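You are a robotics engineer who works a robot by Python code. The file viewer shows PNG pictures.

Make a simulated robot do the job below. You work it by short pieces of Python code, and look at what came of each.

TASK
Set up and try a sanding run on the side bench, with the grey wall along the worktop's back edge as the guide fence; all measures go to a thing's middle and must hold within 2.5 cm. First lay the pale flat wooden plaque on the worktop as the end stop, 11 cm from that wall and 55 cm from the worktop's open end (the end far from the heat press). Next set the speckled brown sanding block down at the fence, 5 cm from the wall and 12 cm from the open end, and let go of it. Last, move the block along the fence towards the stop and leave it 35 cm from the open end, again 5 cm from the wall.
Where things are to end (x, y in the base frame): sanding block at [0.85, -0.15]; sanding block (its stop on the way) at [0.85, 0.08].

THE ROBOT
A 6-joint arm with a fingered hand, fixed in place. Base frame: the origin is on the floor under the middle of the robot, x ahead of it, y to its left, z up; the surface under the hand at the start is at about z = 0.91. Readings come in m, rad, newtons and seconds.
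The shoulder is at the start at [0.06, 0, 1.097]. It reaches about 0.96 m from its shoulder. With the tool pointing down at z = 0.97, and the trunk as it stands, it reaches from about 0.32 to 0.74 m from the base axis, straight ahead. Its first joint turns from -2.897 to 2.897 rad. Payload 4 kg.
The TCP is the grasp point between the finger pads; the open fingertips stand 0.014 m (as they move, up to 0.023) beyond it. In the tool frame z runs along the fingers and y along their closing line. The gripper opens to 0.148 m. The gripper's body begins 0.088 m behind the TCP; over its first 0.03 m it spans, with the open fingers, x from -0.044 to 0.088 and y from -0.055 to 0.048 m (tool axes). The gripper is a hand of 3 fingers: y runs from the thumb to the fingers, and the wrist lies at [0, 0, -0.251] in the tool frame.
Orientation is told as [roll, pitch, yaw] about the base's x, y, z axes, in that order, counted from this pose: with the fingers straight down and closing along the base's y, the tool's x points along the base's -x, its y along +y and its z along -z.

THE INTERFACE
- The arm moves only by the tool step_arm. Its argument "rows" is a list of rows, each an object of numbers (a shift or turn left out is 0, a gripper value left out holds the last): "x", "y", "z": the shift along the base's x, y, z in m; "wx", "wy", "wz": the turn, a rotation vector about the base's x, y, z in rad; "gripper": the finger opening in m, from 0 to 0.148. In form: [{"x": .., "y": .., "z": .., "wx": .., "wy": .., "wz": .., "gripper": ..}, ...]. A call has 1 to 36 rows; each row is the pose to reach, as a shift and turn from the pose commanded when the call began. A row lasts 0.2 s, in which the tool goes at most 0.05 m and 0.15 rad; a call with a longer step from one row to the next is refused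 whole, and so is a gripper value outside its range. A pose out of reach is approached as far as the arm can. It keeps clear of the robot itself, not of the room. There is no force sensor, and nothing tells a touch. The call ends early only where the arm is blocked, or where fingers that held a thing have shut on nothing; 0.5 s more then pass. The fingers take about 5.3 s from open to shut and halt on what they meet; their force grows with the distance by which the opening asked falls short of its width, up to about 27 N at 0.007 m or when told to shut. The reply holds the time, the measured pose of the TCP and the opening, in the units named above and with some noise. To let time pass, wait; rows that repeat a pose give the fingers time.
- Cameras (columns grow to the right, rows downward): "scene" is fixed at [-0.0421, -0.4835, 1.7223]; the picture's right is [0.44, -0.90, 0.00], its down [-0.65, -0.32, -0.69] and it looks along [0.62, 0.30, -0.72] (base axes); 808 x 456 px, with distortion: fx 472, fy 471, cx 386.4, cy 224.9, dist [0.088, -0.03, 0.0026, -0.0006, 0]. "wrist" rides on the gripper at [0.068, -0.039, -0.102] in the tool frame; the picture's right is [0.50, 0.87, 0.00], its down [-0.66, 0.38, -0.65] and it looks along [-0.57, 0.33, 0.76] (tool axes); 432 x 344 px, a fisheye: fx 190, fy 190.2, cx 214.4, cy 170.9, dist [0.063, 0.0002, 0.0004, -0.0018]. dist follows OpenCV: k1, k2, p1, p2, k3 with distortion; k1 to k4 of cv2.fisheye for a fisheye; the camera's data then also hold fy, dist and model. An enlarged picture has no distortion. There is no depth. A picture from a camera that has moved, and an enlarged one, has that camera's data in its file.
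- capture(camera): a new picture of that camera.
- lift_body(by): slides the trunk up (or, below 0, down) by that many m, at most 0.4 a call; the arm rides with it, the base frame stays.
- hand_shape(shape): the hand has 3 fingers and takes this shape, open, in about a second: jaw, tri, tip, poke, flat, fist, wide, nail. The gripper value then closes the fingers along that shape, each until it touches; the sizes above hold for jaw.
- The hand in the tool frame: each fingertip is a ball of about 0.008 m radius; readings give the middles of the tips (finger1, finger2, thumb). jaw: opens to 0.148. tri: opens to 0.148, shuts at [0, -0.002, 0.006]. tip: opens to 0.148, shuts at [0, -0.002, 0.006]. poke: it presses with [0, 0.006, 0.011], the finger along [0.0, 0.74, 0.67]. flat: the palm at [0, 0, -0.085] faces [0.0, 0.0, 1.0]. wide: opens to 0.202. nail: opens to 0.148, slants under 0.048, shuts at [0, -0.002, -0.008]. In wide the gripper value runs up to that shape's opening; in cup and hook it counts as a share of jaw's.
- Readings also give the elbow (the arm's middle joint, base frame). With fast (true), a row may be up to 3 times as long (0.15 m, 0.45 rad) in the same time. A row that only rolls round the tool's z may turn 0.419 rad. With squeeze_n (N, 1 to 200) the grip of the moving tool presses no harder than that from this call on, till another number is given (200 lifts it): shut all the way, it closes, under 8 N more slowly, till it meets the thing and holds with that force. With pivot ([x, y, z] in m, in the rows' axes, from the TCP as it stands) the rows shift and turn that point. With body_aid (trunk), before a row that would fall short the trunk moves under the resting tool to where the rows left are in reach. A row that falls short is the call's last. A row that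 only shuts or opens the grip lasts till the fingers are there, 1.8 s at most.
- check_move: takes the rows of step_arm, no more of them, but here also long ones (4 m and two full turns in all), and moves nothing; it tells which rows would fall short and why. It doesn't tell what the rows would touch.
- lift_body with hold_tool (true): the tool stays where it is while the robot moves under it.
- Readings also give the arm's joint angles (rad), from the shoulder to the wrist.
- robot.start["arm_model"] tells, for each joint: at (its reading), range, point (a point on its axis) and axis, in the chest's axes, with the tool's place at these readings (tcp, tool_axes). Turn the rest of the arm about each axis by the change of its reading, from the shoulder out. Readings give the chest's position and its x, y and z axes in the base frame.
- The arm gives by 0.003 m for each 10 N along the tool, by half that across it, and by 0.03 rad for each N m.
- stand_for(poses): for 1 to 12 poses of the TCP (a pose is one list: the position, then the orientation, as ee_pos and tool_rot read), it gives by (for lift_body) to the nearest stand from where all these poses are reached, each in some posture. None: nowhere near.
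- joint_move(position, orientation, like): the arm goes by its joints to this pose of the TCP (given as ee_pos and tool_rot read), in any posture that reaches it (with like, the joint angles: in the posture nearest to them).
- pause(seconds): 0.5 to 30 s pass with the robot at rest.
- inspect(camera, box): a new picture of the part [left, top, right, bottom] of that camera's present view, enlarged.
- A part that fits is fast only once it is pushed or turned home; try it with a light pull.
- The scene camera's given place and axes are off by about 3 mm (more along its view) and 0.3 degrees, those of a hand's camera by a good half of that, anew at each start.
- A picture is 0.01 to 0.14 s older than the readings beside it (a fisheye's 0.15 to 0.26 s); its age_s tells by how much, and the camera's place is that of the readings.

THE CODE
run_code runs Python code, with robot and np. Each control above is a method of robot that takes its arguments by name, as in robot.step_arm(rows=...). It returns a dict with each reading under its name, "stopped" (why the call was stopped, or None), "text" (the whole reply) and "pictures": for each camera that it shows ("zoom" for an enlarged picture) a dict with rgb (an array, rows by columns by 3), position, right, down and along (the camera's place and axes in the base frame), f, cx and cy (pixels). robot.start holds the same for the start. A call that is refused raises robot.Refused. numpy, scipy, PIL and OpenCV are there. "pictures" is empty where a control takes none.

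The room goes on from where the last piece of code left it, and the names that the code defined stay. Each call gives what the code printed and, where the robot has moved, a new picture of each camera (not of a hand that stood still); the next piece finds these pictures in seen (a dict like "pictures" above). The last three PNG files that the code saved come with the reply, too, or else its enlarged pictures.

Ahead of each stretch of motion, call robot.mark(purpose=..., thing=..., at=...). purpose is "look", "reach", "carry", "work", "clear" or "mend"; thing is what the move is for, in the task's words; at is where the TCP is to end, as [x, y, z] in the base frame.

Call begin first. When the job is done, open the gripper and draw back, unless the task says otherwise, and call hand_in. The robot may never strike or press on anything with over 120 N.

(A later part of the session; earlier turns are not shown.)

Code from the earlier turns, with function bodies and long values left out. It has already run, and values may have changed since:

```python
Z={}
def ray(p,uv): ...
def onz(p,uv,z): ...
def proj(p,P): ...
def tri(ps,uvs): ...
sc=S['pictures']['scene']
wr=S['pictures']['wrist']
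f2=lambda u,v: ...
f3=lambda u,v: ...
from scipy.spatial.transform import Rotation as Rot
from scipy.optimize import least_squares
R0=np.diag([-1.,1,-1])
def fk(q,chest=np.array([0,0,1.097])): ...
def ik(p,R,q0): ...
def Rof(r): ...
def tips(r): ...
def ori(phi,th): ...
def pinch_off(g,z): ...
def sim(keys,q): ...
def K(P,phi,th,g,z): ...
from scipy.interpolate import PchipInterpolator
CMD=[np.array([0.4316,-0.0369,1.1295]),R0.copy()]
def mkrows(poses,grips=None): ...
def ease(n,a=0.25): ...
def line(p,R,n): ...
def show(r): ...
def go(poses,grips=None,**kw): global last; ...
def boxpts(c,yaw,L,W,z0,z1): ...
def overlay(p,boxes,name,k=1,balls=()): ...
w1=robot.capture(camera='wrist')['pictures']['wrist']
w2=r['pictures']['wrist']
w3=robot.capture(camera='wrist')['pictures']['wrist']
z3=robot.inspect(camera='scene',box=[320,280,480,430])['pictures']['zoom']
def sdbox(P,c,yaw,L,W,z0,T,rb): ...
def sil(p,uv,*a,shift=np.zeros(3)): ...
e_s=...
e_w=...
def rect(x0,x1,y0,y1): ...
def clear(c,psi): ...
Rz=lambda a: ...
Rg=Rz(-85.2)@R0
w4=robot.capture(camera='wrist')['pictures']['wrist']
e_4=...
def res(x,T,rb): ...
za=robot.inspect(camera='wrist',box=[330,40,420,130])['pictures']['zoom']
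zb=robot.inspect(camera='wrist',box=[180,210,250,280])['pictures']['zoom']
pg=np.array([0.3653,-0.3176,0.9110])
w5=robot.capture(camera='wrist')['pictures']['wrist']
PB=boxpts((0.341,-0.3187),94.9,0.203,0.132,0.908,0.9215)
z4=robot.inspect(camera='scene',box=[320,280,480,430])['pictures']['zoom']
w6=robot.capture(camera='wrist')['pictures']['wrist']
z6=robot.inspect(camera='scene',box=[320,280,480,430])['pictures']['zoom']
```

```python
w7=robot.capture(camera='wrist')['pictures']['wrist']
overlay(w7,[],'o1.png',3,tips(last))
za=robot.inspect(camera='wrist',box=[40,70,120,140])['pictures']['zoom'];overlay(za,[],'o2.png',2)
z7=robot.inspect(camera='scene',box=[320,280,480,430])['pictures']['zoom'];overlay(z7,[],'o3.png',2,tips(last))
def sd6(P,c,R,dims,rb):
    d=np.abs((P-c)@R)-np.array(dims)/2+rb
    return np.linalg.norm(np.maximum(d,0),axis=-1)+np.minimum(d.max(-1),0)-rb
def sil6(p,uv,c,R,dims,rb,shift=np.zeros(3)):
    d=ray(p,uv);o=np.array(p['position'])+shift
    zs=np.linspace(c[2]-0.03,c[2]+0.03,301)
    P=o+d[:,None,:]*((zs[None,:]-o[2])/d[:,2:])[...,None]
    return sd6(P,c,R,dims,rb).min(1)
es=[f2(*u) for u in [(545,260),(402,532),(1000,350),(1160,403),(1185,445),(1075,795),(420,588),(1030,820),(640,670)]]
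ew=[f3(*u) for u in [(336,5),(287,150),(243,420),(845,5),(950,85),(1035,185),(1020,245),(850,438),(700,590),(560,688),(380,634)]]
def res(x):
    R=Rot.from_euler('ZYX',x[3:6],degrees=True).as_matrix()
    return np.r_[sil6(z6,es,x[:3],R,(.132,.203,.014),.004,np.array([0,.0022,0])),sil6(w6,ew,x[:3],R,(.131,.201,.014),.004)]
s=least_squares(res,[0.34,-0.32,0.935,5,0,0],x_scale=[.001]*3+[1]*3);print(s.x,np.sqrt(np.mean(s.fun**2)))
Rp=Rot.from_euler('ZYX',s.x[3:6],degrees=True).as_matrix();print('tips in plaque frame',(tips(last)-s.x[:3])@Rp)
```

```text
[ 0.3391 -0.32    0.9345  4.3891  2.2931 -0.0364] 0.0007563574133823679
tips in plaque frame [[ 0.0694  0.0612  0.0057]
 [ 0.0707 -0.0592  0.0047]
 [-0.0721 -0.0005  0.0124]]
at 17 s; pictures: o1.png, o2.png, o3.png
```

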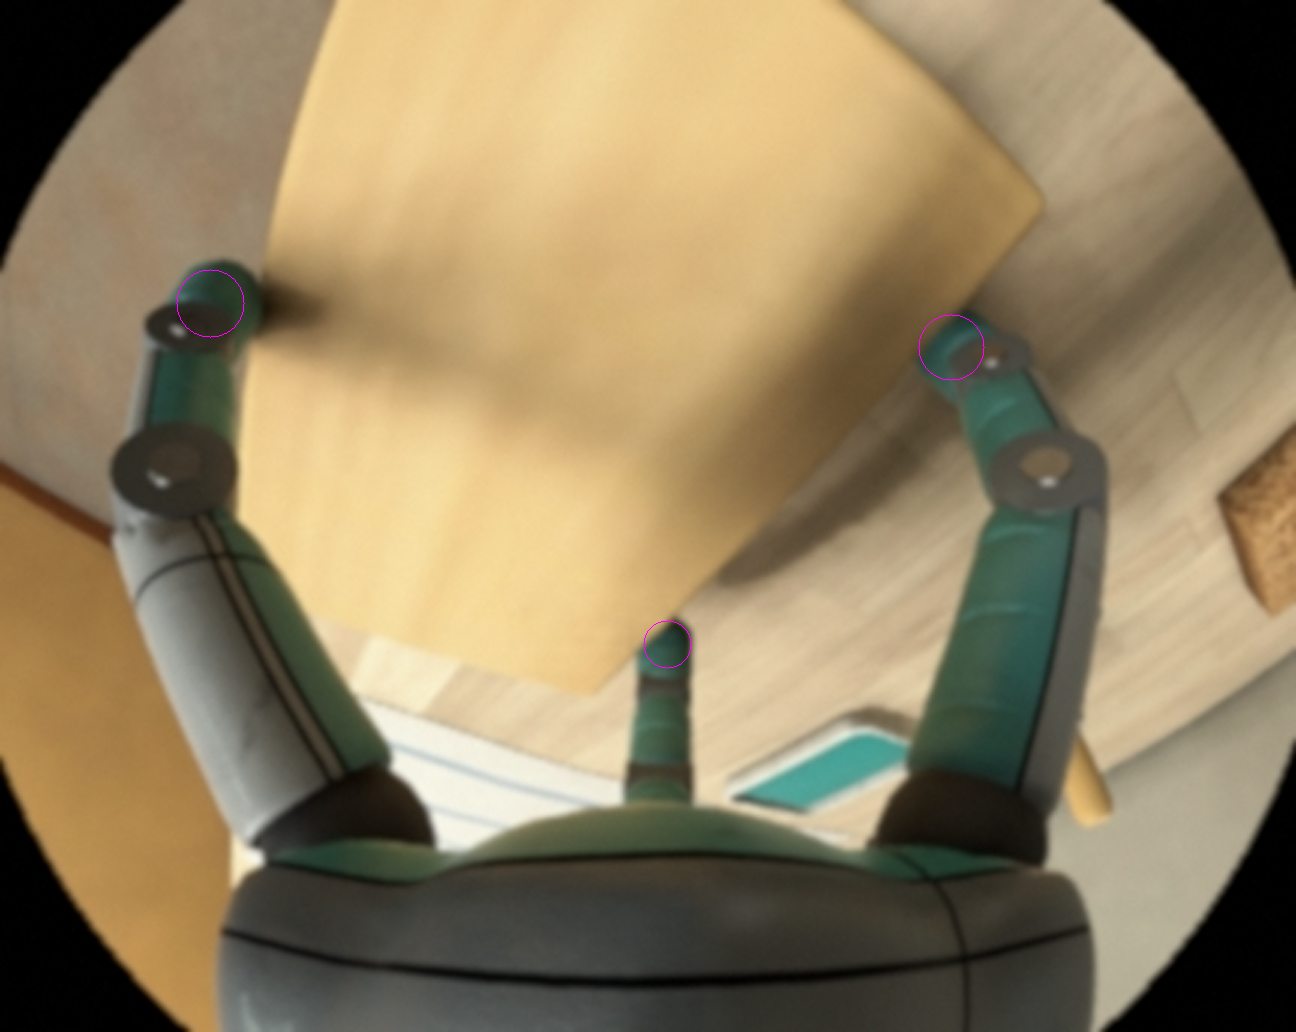

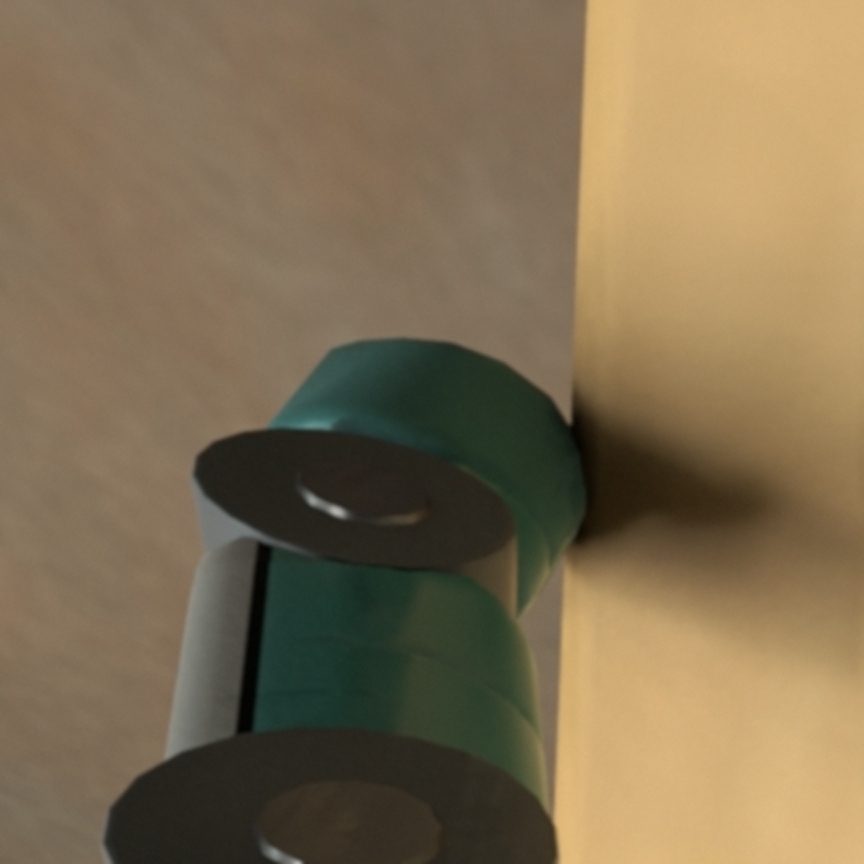

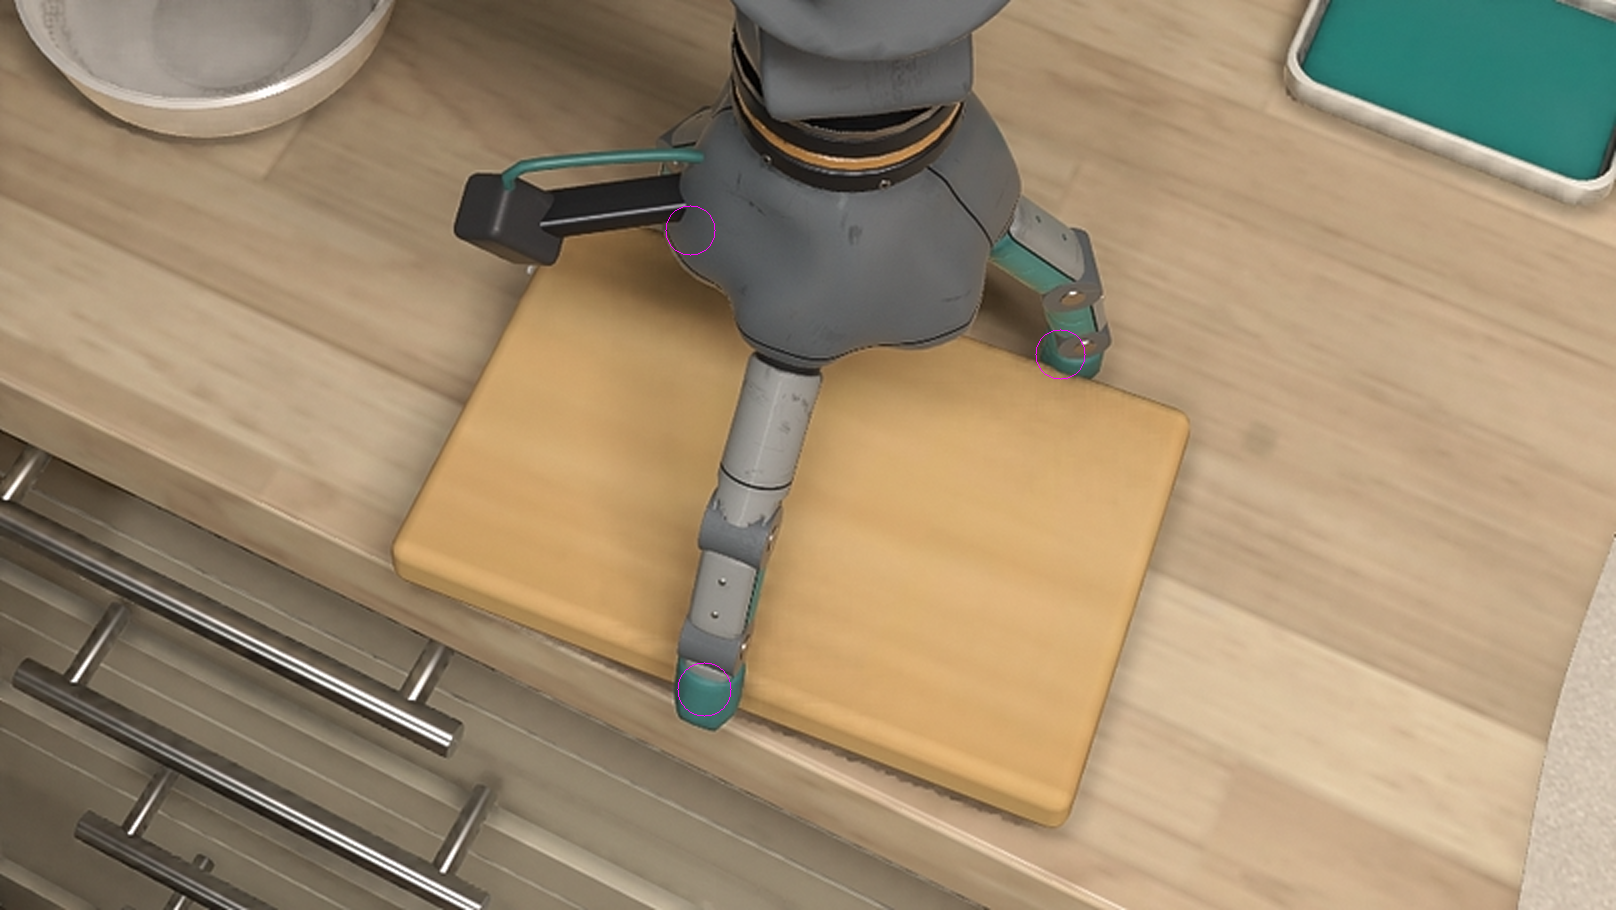

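```python
last=robot.pause(seconds=4);show(last)
w8=robot.capture(camera='wrist')['pictures']['wrist']
overlay(w8,[],'o1.png',3,tips(last))
z8=robot.inspect(camera='scene',box=[320,280,480,430])['pictures']['zoom'];overlay(z8,[],'o3.png',2,tips(last))
```

```text
t: 21.2
ee_pos: [0.3686, -0.3181, 0.9441]
tool_rot: [0.004, -0.001, -1.49]
grip_width: 0.1383
shape: wide
fingertips: [[0.0605, 0.0403, 0.0068], [-0.0601, 0.0398, 0.007], [0.0004, -0.101, -0.0059]]
joint angles: [0.801, 0.504, 0.0, 1.986, -0.192, 0.752, -1.08]
elbow: [0.2153, -0.1581, 1.4225]
trunk travel left (down, up): [-0.528, 0.062]
chest position: [0.0001, -0.0004, 1.097]
chest axes: [[1.0, 0.0, -0.0002], [0.0, 1.0, 0.0004], [0.0002, -0.0004, 1.0]]
stopped None
tips [[ 0.4039 -0.2545  0.9374]
 [ 0.4131 -0.3748  0.9373]
 [ 0.2679 -0.3258  0.9496]]
cmd-meas [0.0007 0.0005 0.0019] [0.0007 0.0041 0.003 ]
at 21 s; pictures: scene, wrist, o1.png, o3.png
```

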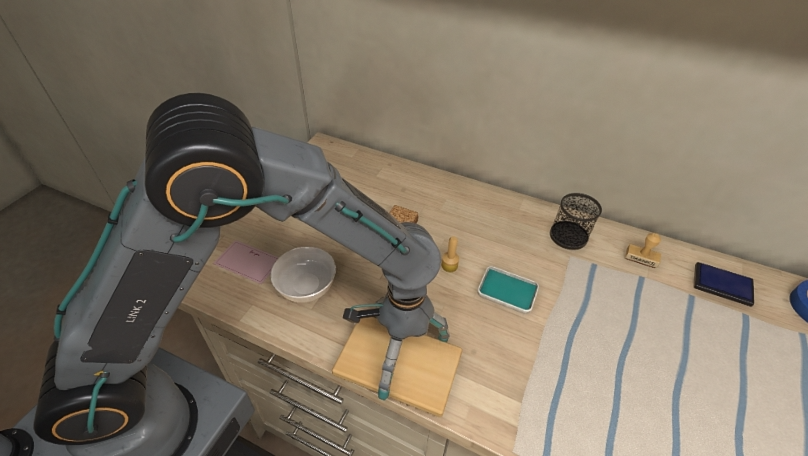

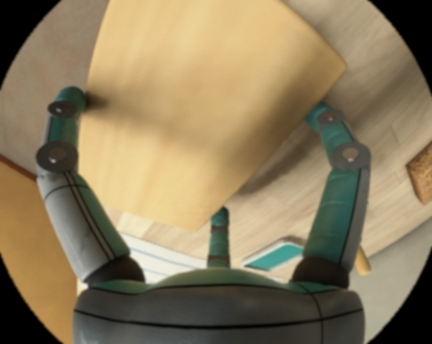

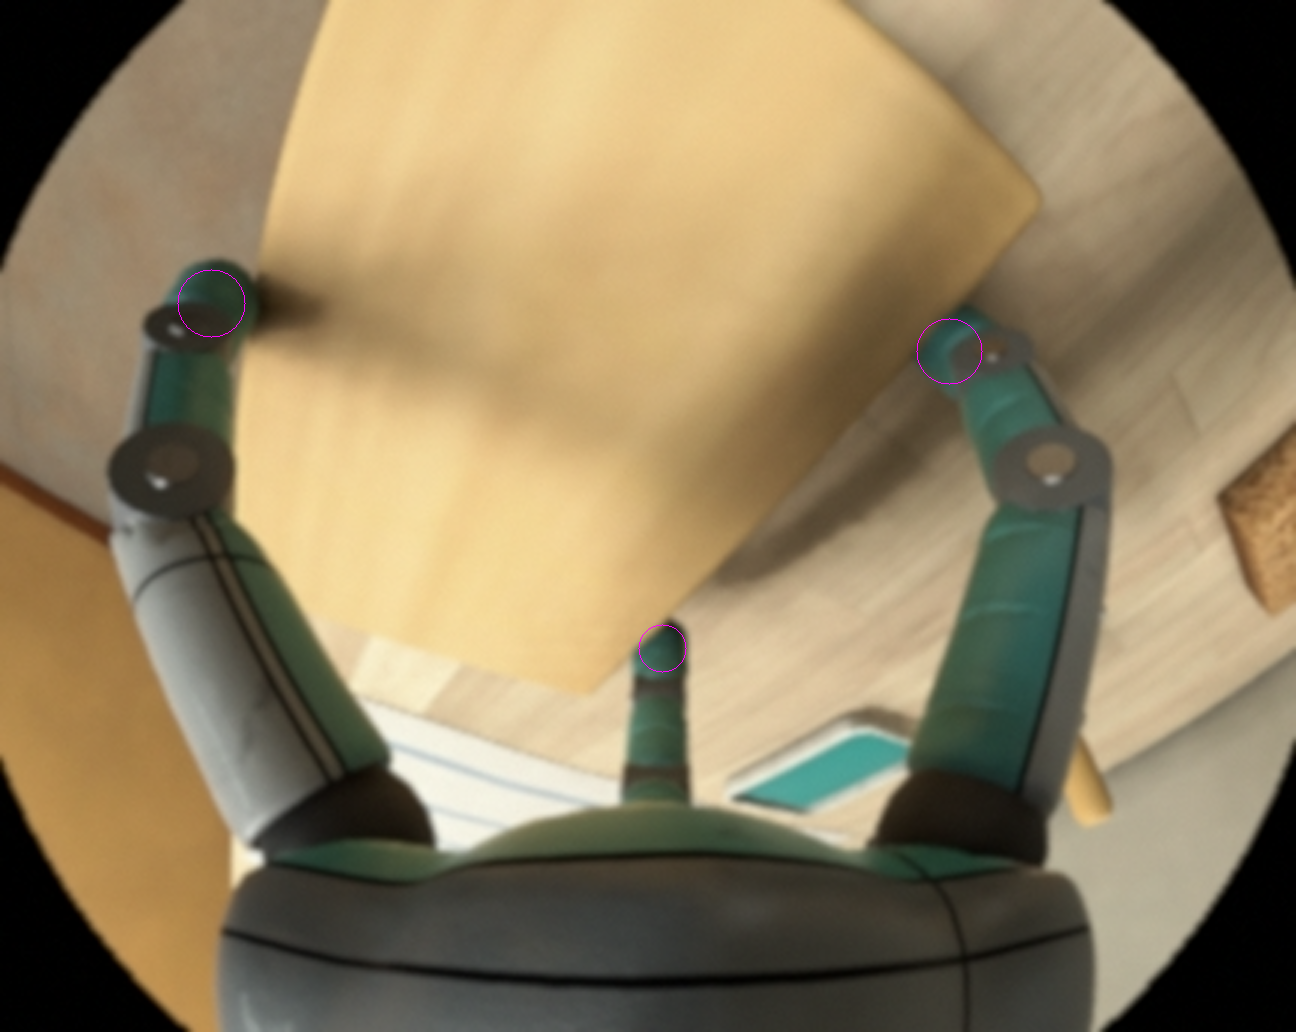

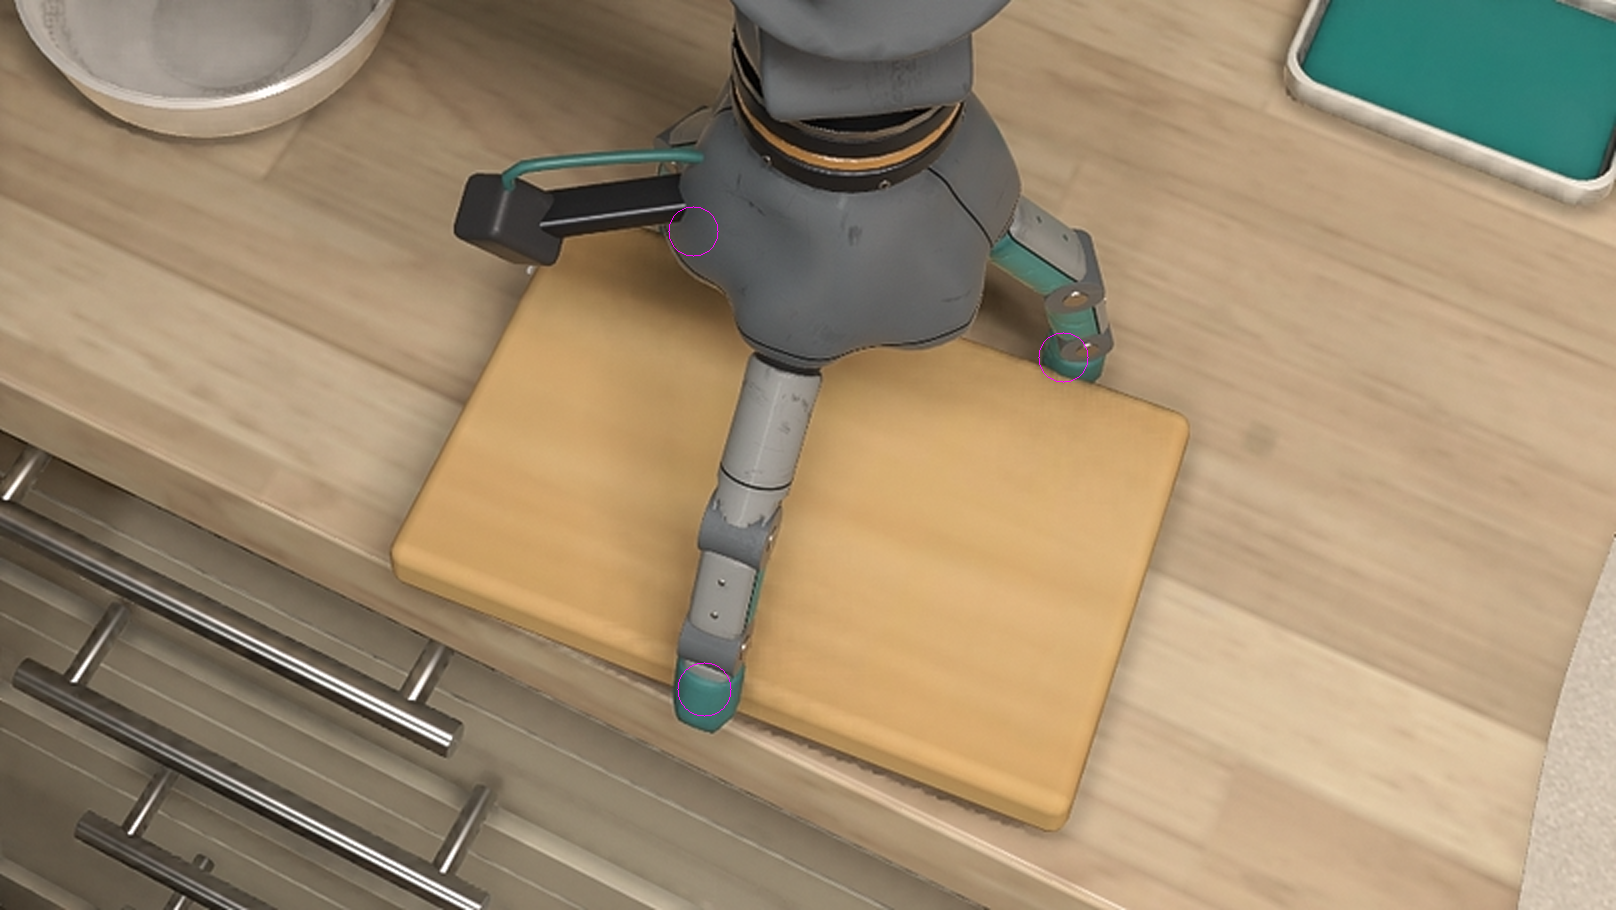

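```python
print('bowl',tri([sc,wr],[f2(607,546),f3(599,197)]),onz(wr,[f3(461,197),f3(738,197),f3(599,62),f3(599,335)],0.97))
dau=np.array([0.605,-0.320]);TR=rect(.552,.632,-.507,-.396);BL=rect(.592,.703,-.202,-.139)
cT=np.array([0,-0.0305,0.0098])
def Rpl(psi,tau): return Rot.from_euler('ZYZ',[psi,-tau,90],degrees=True).as_matrix()@R0
c0=CMD[0]+CMD[1]@cT;print(c0,np.abs(Rpl(184.8,0)-CMD[1]).max())
d0=c0[:2]-dau
ks=[0,0.2,0.42,0.62,0.82,1]
al=PchipInterpolator(ks,[np.degrees(np.arctan2(d0[1],d0[0]))%360,160,118,77,35,-1.5])
rho=PchipInterpolator(ks,[np.linalg.norm(d0),0.165,0.118,0.114,0.112,0.107])
ps=PchipInterpolator(ks,[184.8,158,119,82,46,15])
zz=PchipInterpolator(ks,[c0[2],0.956,0.964,0.964,0.964,0.948])
ta=PchipInterpolator(ks,[0,0,0,0,0.8,1.5])
path=[];q=np.array(last['joint angles'])
for s_ in ease(35,0.2):
    s_=min(s_,1);a=np.radians(al(s_));c=np.r_[dau+rho(s_)*np.array([np.cos(a),np.sin(a)]),zz(s_)]
    R=Rpl(float(ps(s_)),float(ta(s_)));p=c-R@cT;path.append((p,R));q,e=ik(p,R,q)
    a=np.radians(ps(s_));u=np.array([np.cos(a),np.sin(a)]);v=np.array([-u[1],u[0]]);b=np.array([.41,-.073])-c[:2]
    db=min(np.linalg.norm(np.maximum(np.abs([b@u,b@v])-[.066,.102],0)),np.linalg.norm(b-0.073*u)-.011)-.073
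    print(c.round(3),np.round(clear(c[:2],ps(s_))[:3],3),round(db,3),q.round(2),round(e,4))
print(max(np.linalg.norm(Rot.from_matrix(b[1]@a[1].T).as_rotvec()) for a,b in zip(path,path[1:])))
print(robot.check_move(rows=mkrows(path))['text'])
```

```text
bowl (array([ 0.4139, -0.0717,  0.9609]), [0.002, 0.002]) [[ 0.4382 -0.1256  0.97  ]
 [ 0.3797 -0.0187  0.97  ]
 [ 0.36   -0.0981  0.97  ]
 [ 0.4694 -0.0395  0.97  ]]
[ 0.3389 -0.3202  0.9362] 2.220446049250313e-16
[ 0.341 -0.319  0.937] [0.181 0.139 0.195] 0.067 [ 0.79  0.51  0.    1.98 -0.2   0.76 -1.07] 0.0
[ 0.345 -0.317  0.938] [0.176 0.135 0.188] 0.066 [ 0.78  0.51  0.    1.97 -0.2   0.77 -1.05] 0.0
[ 0.354 -0.314  0.939] [0.168 0.13  0.177] 0.064 [ 0.77  0.52  0.    1.95 -0.2   0.78 -1.01] 0.0
[ 0.365 -0.309  0.941] [0.157 0.122 0.162] 0.061 [ 0.74  0.52  0.    1.93 -0.21  0.8  -0.95] 0.0
[ 0.379 -0.302  0.944] [0.144 0.113 0.143] 0.055 [ 0.71  0.53  0.    1.9  -0.22  0.82 -0.88] 0.0
[ 0.395 -0.293  0.947] [0.128 0.102 0.121] 0.045 [ 0.68  0.54  0.    1.87 -0.22  0.85 -0.79] 0.0
[ 0.414 -0.283  0.95 ] [0.112 0.092 0.095] 0.031 [ 0.64  0.55  0.    1.83 -0.23  0.89 -0.68] 0.0
[ 0.432 -0.274  0.953] [0.096 0.084 0.069] 0.012 [ 0.61  0.57  0.    1.78 -0.24  0.92 -0.57] 0.0
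[ 0.448 -0.264  0.956] [0.083 0.079 0.046] 0.001 [ 0.58  0.58  0.    1.75 -0.25  0.95 -0.46] 0.0
[ 0.464 -0.255  0.958] [0.072 0.078 0.025] 0.001 [ 0.56  0.6   0.    1.71 -0.26  0.97 -0.34] 0.0
[ 0.481 -0.246  0.96 ] [0.062 0.077 0.002] 0.014 [ 0.53  0.62  0.    1.67 -0.27  1.   -0.22] 0.0
[ 0.498 -0.237  0.961] [0.053 0.078 0.   ] 0.033 [ 0.51  0.63  0.    1.62 -0.28  1.03 -0.09] 0.0
[ 0.515 -0.229  0.963] [0.045 0.081 0.   ] 0.033 [ 0.48  0.66  0.    1.58 -0.29  1.06  0.03] 0.0
[ 0.531 -0.223  0.964] [0.039 0.085 0.   ] 0.036 [ 0.47  0.68  0.    1.53 -0.3   1.09  0.16] 0.0
[ 0.546 -0.217  0.964] [0.035 0.092 0.   ] 0.044 [ 0.45  0.7   0.    1.49 -0.3   1.12  0.28] 0.0
[ 0.56  -0.212  0.964] [0.034 0.1   0.   ] 0.049 [ 0.44  0.72  0.    1.45 -0.31  1.14  0.4 ] 0.0
[ 0.574 -0.208  0.964] [0.033 0.108 0.   ] 0.04 [ 0.42  0.74  0.    1.4  -0.32  1.17  0.52] 0.0
[ 0.589 -0.206  0.964] [0.032 0.115 0.   ] 0.036 [ 0.41  0.76  0.    1.36 -0.33  1.2   0.64] 0.0
[ 0.603 -0.205  0.964] [0.032 0.122 0.   ] 0.041 [ 0.41  0.79  0.    1.3  -0.34  1.24  0.75] 0.0
[ 0.618 -0.206  0.964] [0.031 0.124 0.   ] 0.053 [ 0.4   0.82  0.    1.24 -0.35  1.27  0.86] 0.0
[ 0.633 -0.209  0.964] [0.03  0.119 0.   ] 0.07 [ 0.4   0.85  0.    1.17 -0.37  1.32  0.96] 0.0
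[ 0.647 -0.214  0.964] [0.03  0.114 0.   ] 0.091 [ 0.4   0.89  0.    1.1  -0.38  1.36  1.06] 0.0
[ 0.66  -0.221  0.964] [0.029 0.108 0.   ] 0.112 [ 0.4   0.92  0.    1.02 -0.4   1.41  1.15] 0.0
[ 0.672 -0.229  0.964] [0.029 0.101 0.   ] 0.13 [ 0.41  0.96  0.    0.94 -0.42  1.47  1.23] 0.0
[ 0.683 -0.239  0.964] [0.028 0.093 0.   ] 0.144 [ 0.41  1.    0.    0.85 -0.44  1.52  1.32] 0.0
[ 0.693 -0.25   0.964] [0.027 0.085 0.   ] 0.155 [ 0.42  1.05  0.    0.76 -0.46  1.58  1.39] 0.0
[ 0.701 -0.262  0.964] [0.026 0.076 0.   ] 0.162 [ 0.43  1.09  0.    0.67 -0.48  1.65  1.47] 0.0
[ 0.707 -0.275  0.962] [0.025 0.067 0.   ] 0.17 [ 0.45  1.14  0.    0.58 -0.5   1.71  1.54] 0.0
[ 0.71  -0.288  0.959] [0.024 0.057 0.   ] 0.177 [ 0.46  1.18  0.    0.49 -0.53  1.76  1.6 ] 0.0
[ 0.712 -0.299  0.956] [0.023 0.049 0.   ] 0.183 [ 0.47  1.22  0.    0.41 -0.55  1.81  1.65] 0.0
[ 0.713 -0.307  0.953] [0.022 0.043 0.001] 0.189 [ 0.48  1.25  0.    0.35 -0.57  1.85  1.7 ] 0.0
[ 0.713 -0.314  0.951] [0.021 0.038 0.009] 0.193 [ 0.49  1.28  0.    0.29 -0.59  1.89  1.72] 0.0
[ 0.712 -0.319  0.949] [0.02  0.034 0.015] 0.195 [ 0.49  1.31 -0.    0.23 -0.61  1.93  1.73] 0.0001
[ 0.712 -0.322  0.948] [0.02  0.032 0.018] 0.197 [ 0.49  1.32 -0.    0.22 -0.61  1.93  1.75] 0.0003
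[ 0.712 -0.323  0.948] [0.02  0.031 0.019] 0.198 [ 0.49  1.32 -0.    0.22 -0.61  1.93  1.76] 0.0003
0.11627682612077794
every row is in reach
fingertips at the last pose, as now bent (base frame): [[0.66, -0.4, 0.949], [0.629, -0.283, 0.949], [0.779, -0.305, 0.966]]
at 21 s; pictures: scene, wrist
```

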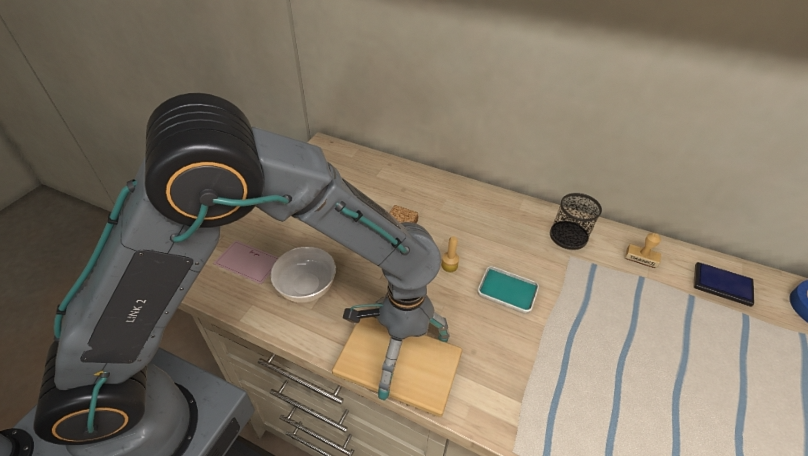

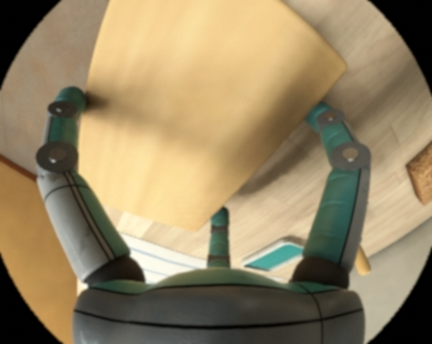

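```python
al=PchipInterpolator(ks,[np.degrees(np.arctan2(d0[1],d0[0]))%360,171,122,78,35,-1.5])
rho=PchipInterpolator(ks,[np.linalg.norm(d0),0.160,0.116,0.114,0.112,0.106])
ps=PchipInterpolator(ks,[184.8,155,119,82,46,15])
zz=PchipInterpolator(ks,[c0[2],0.958,0.966,0.966,0.966,0.950])
ta=PchipInterpolator(ks,[0,0,0,0,1.2,3])
path=[];q=np.array(last['joint angles'])
for s_ in ease(35,0.2):
    s_=min(s_,1);a=np.radians(al(s_));c=np.r_[dau+rho(s_)*np.array([np.cos(a),np.sin(a)]),zz(s_)]
    R=Rpl(float(ps(s_)),float(ta(s_)));p=c-R@cT;path.append((p,R));q,e=ik(p,R,q)
    a=np.radians(ps(s_));u=np.array([np.cos(a),np.sin(a)]);v=np.array([-u[1],u[0]]);b=np.array([.414,-.072])-c[:2]
    db=min(np.linalg.norm(np.maximum(np.abs([b@u,b@v])-[.066,.102],0)),np.linalg.norm(b-0.073*u)-.011)-.068
    print(c.round(3),np.round(clear(c[:2],ps(s_))[:3],3),round(db,3),q[3].round(2),round(e,4))
print(max(np.linalg.norm(Rot.from_matrix(b[1]@a[1].T).as_rotvec()) for a,b in zip(path,path[1:])))
print(robot.check_move(rows=mkrows(path))['text'])
```

```text
[ 0.341 -0.32   0.937] [0.181 0.139 0.195] 0.074 1.97 0.0
[ 0.346 -0.32   0.938] [0.176 0.135 0.188] 0.075 1.96 0.0
[ 0.354 -0.319  0.939] [0.167 0.13  0.176] 0.076 1.93 0.0
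[ 0.366 -0.318  0.942] [0.156 0.122 0.16 ] 0.077 1.9 0.0
[ 0.381 -0.316  0.945] [0.141 0.112 0.14 ] 0.075 1.86 0.0
[ 0.397 -0.312  0.948] [0.123 0.1   0.117] 0.07 1.81 0.0
[ 0.415 -0.307  0.952] [0.104 0.089 0.093] 0.058 1.76 0.0
[ 0.432 -0.301  0.955] [0.087 0.079 0.071] 0.044 1.72 0.0
[ 0.446 -0.296  0.958] [0.072 0.073 0.054] 0.036 1.68 0.0
[ 0.458 -0.287  0.96 ] [0.061 0.071 0.041] 0.033 1.65 0.0
[ 0.472 -0.273  0.962] [0.052 0.071 0.028] 0.035 1.64 0.0
[ 0.488 -0.258  0.963] [0.045 0.074 0.011] 0.045 1.61 0.0
[ 0.506 -0.245  0.965] [0.04  0.078 0.   ] 0.047 1.58 0.0
[ 0.524 -0.233  0.966] [0.035 0.083 0.   ] 0.043 1.54 0.0
[ 0.54  -0.224  0.966] [0.033 0.089 0.   ] 0.047 1.5 0.0
[ 0.554 -0.216  0.966] [0.033 0.098 0.   ] 0.055 1.46 0.0
[ 0.569 -0.211  0.966] [0.032 0.106 0.   ] 0.045 1.42 0.0
[ 0.584 -0.207  0.966] [0.032 0.114 0.   ] 0.039 1.37 0.0
[ 0.6   -0.206  0.966] [0.031 0.121 0.   ] 0.041 1.31 0.0
[ 0.616 -0.206  0.966] [0.031 0.124 0.   ] 0.053 1.25 0.0
[ 0.631 -0.209  0.966] [0.031 0.12  0.   ] 0.07 1.18 0.0
[ 0.645 -0.214  0.966] [0.03  0.114 0.   ] 0.091 1.11 0.0
[ 0.659 -0.221  0.966] [0.03  0.108 0.   ] 0.113 1.03 0.0
[ 0.672 -0.229  0.966] [0.029 0.101 0.   ] 0.132 0.94 0.0
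[ 0.683 -0.239  0.966] [0.028 0.093 0.   ] 0.146 0.86 0.0
[ 0.693 -0.25   0.966] [0.027 0.085 0.   ] 0.157 0.77 0.0
[ 0.701 -0.263  0.966] [0.026 0.076 0.   ] 0.165 0.68 0.0
[ 0.706 -0.276  0.964] [0.025 0.066 0.   ] 0.172 0.59 0.0
[ 0.71  -0.288  0.961] [0.024 0.057 0.   ] 0.18 0.53 0.0
[ 0.712 -0.299  0.958] [0.022 0.049 0.   ] 0.186 0.48 0.0
[ 0.712 -0.308  0.955] [0.021 0.042 0.001] 0.191 0.46 0.0
[ 0.712 -0.314  0.953] [0.02  0.037 0.009] 0.195 0.45 0.0
[ 0.711 -0.319  0.951] [0.019 0.033 0.015] 0.197 0.46 0.0
[ 0.711 -0.322  0.95 ] [0.019 0.031 0.018] 0.199 0.46 0.0
[ 0.711 -0.323  0.95 ] [0.019 0.03  0.019] 0.199 0.46 0.0
0.11764810100934442
every row is in reach
fingertips at the last pose, as now bent (base frame): [[0.659, -0.4, 0.949], [0.628, -0.283, 0.949], [0.777, -0.305, 0.97]]
at 21 s; pictures: scene, wrist
```

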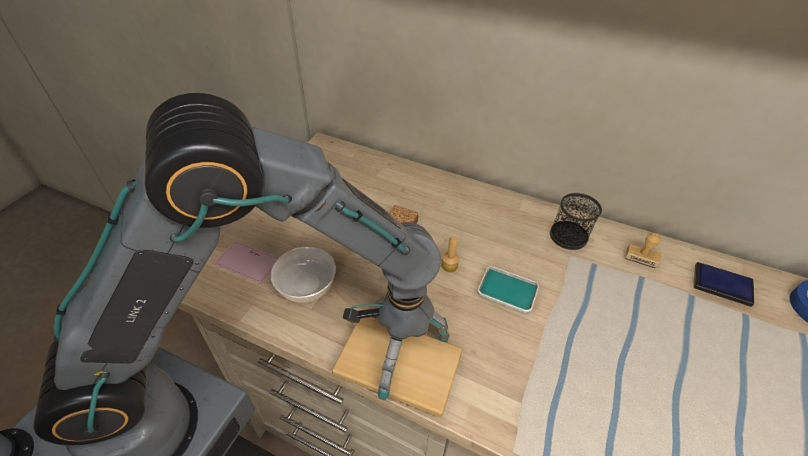

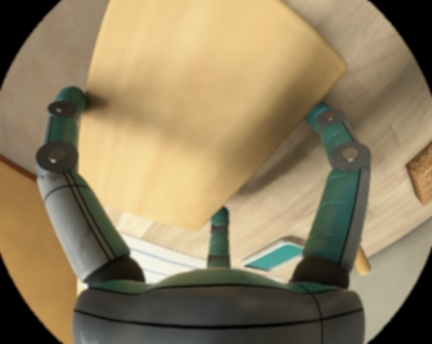

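```python
robot.mark(purpose='carry',thing='pale flat wooden plaque',at=[0.681,-0.331,0.925])
go(path);
w9=robot.capture(camera='wrist')['pictures']['wrist']
overlay(w9,[],'o1.png',3,tips(last))
z9=robot.inspect(camera='scene',box=[380,150,620,310])['pictures']['zoom'];overlay(z9,[],'o3.png',2,tips(last))
```

```text
t: 29.6
ee_pos: [0.6804, -0.3307, 0.9581]
tool_rot: [-0.052, 0.001, 1.836]
grip_width: 0.1382
shape: wide
fingertips: [[0.0605, 0.0403, 0.0068], [-0.0601, 0.0398, 0.007], [0.0004, -0.101, -0.0059]]
joint angles: [0.503, 1.197, 0.0, 0.48, -0.485, 1.714, 1.845]
elbow: [0.3951, -0.1814, 1.2035]
joints allow a turn about the tool's z of: [1.047, -4.712]
trunk travel left (down, up): [-0.528, 0.062]
chest position: [0.0013, -0.0016, 1.0962]
chest axes: [[1.0, 0.0, -0.0011], [0.0, 1.0, 0.0004], [0.0011, -0.0004, 1.0]]
stopped None
tips [[ 0.6578 -0.3995  0.9493]
 [ 0.6266 -0.283   0.949 ]
 [ 0.7775 -0.3047  0.9692]]
cmd-meas [ 0.0006 -0.0001  0.0001] [ 0.0011 -0.0001 -0.0034]
at 30 s; pictures: scene, wrist, o1.png, o3.png
```

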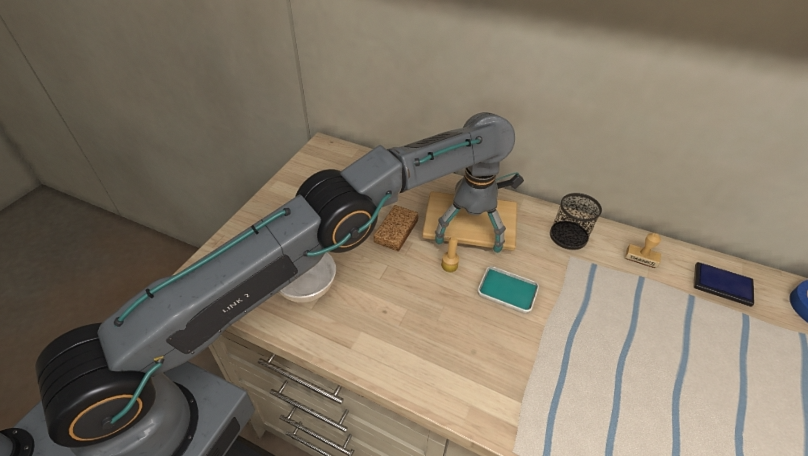

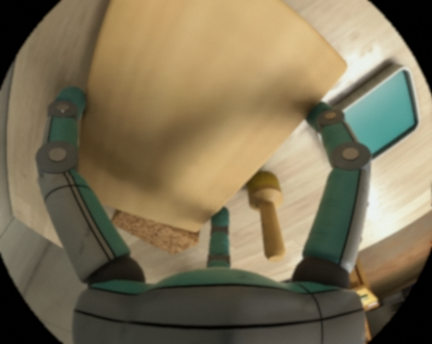

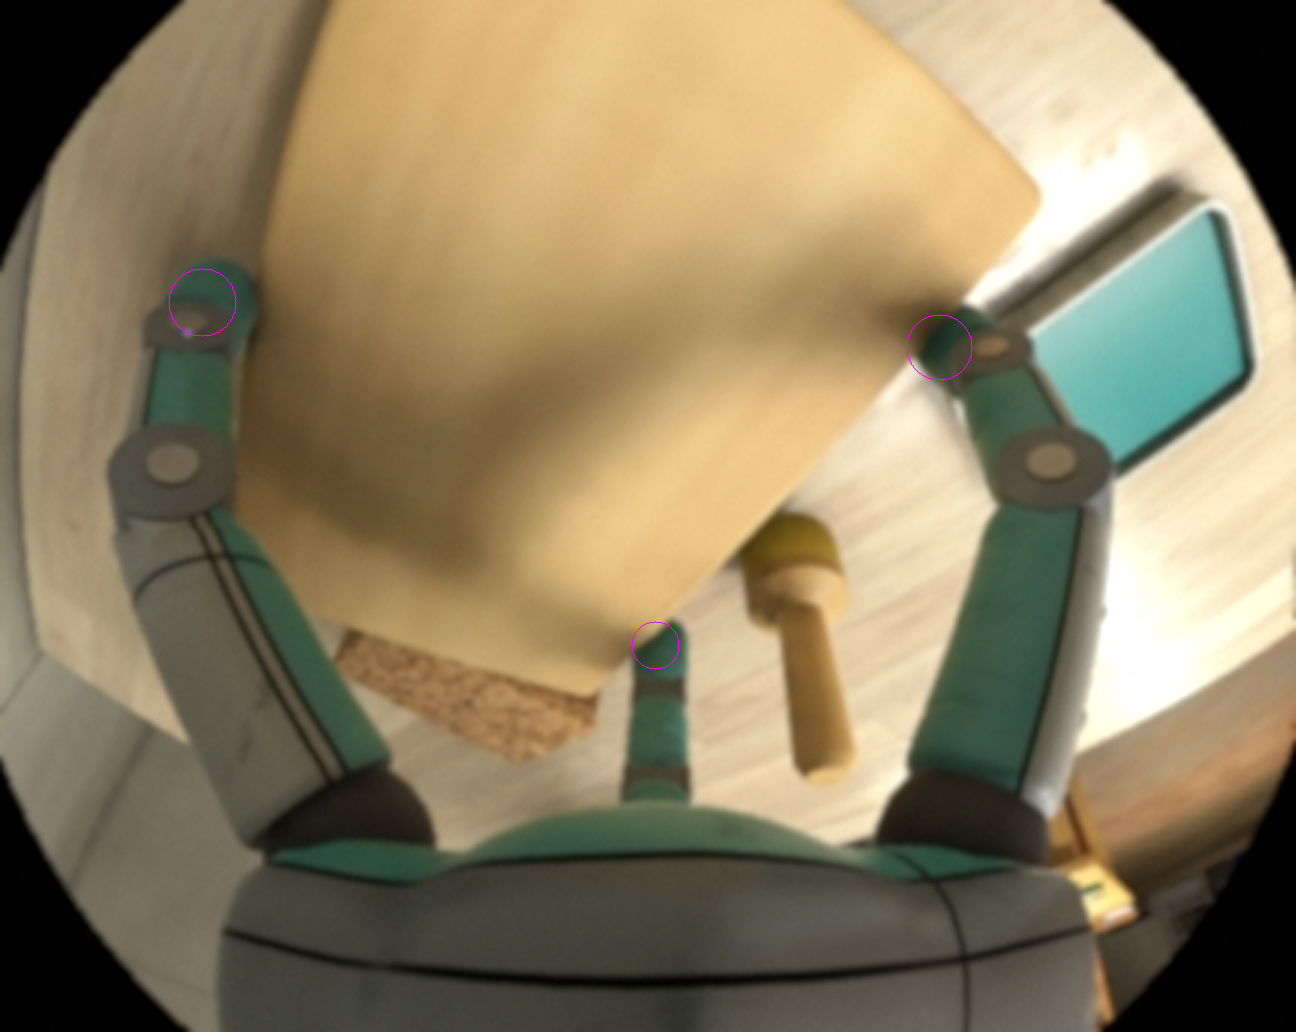

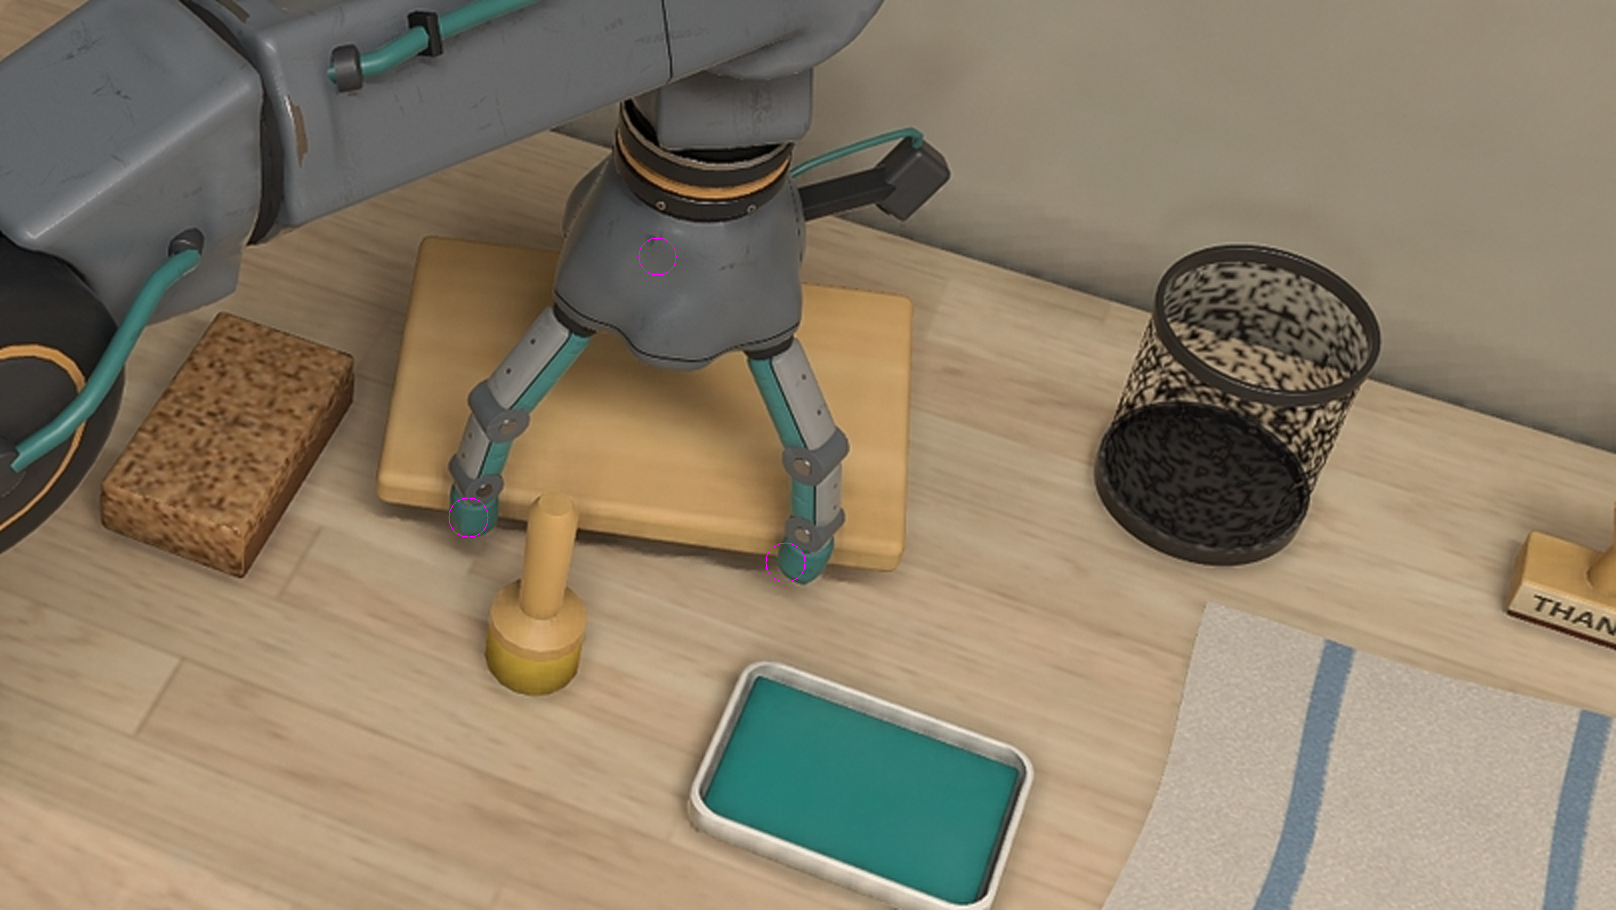

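```python
R=Rpl(15,1.3);ft=np.array([0,0.040,0.007])
fp=CMD[0]+CMD[1]@ft;fp[2]=0.9175
path=line(fp-R@ft,R,7)
print(ik(*path[-1],np.array(last['joint angles'])))
go(path+[path[-1]],[None]*7+[0.196]);
w10=robot.capture(camera='wrist')['pictures']['wrist']
PB=boxpts((0.711,-0.3225),105,0.202,0.131,0.908,0.922)
overlay(w10,[PB],'o1.png',3,tips(last))
z10=robot.inspect(camera='scene',box=[380,150,620,310])['pictures']['zoom'];overlay(z10,[PB],'o3.png',2,tips(last))
```

```text
(array([ 0.4941,  1.2678,  0.    ,  0.4309, -0.5077,  1.7127,  1.8605]), np.float64(2.8557670749318256e-06))
t: 32.3
ee_pos: [0.6824, -0.3304, 0.9245]
tool_rot: [-0.02, 0.002, 1.836]
grip_width: 0.196
shape: wide
fingertips: [[0.0922, 0.0526, -0.0103], [-0.0926, 0.0533, -0.0086], [0.0004, -0.1053, -0.0122]]
joint angles: [0.492, 1.267, 0.0, 0.426, -0.513, 1.721, 1.855]
elbow: [0.3991, -0.1832, 1.1764]
joints allow a turn about the tool's z of: [1.047, -4.887]
trunk travel left (down, up): [-0.528, 0.062]
chest position: [0.0011, -0.0015, 1.0962]
chest axes: [[1.0, 0.0, -0.0009], [0.0, 1.0, 0.0003], [0.0009, -0.0003, 1.0]]
stopped None
tips [[ 0.6556 -0.4332  0.9339]
 [ 0.6065 -0.255   0.9318]
 [ 0.7839 -0.3032  0.9388]]
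cmd-meas [-0.0011 -0.0003  0.0009] [ 0.0026 -0.0021 -0.0034]
at 32 s; pictures: scene, wrist, o1.png, o3.png
```

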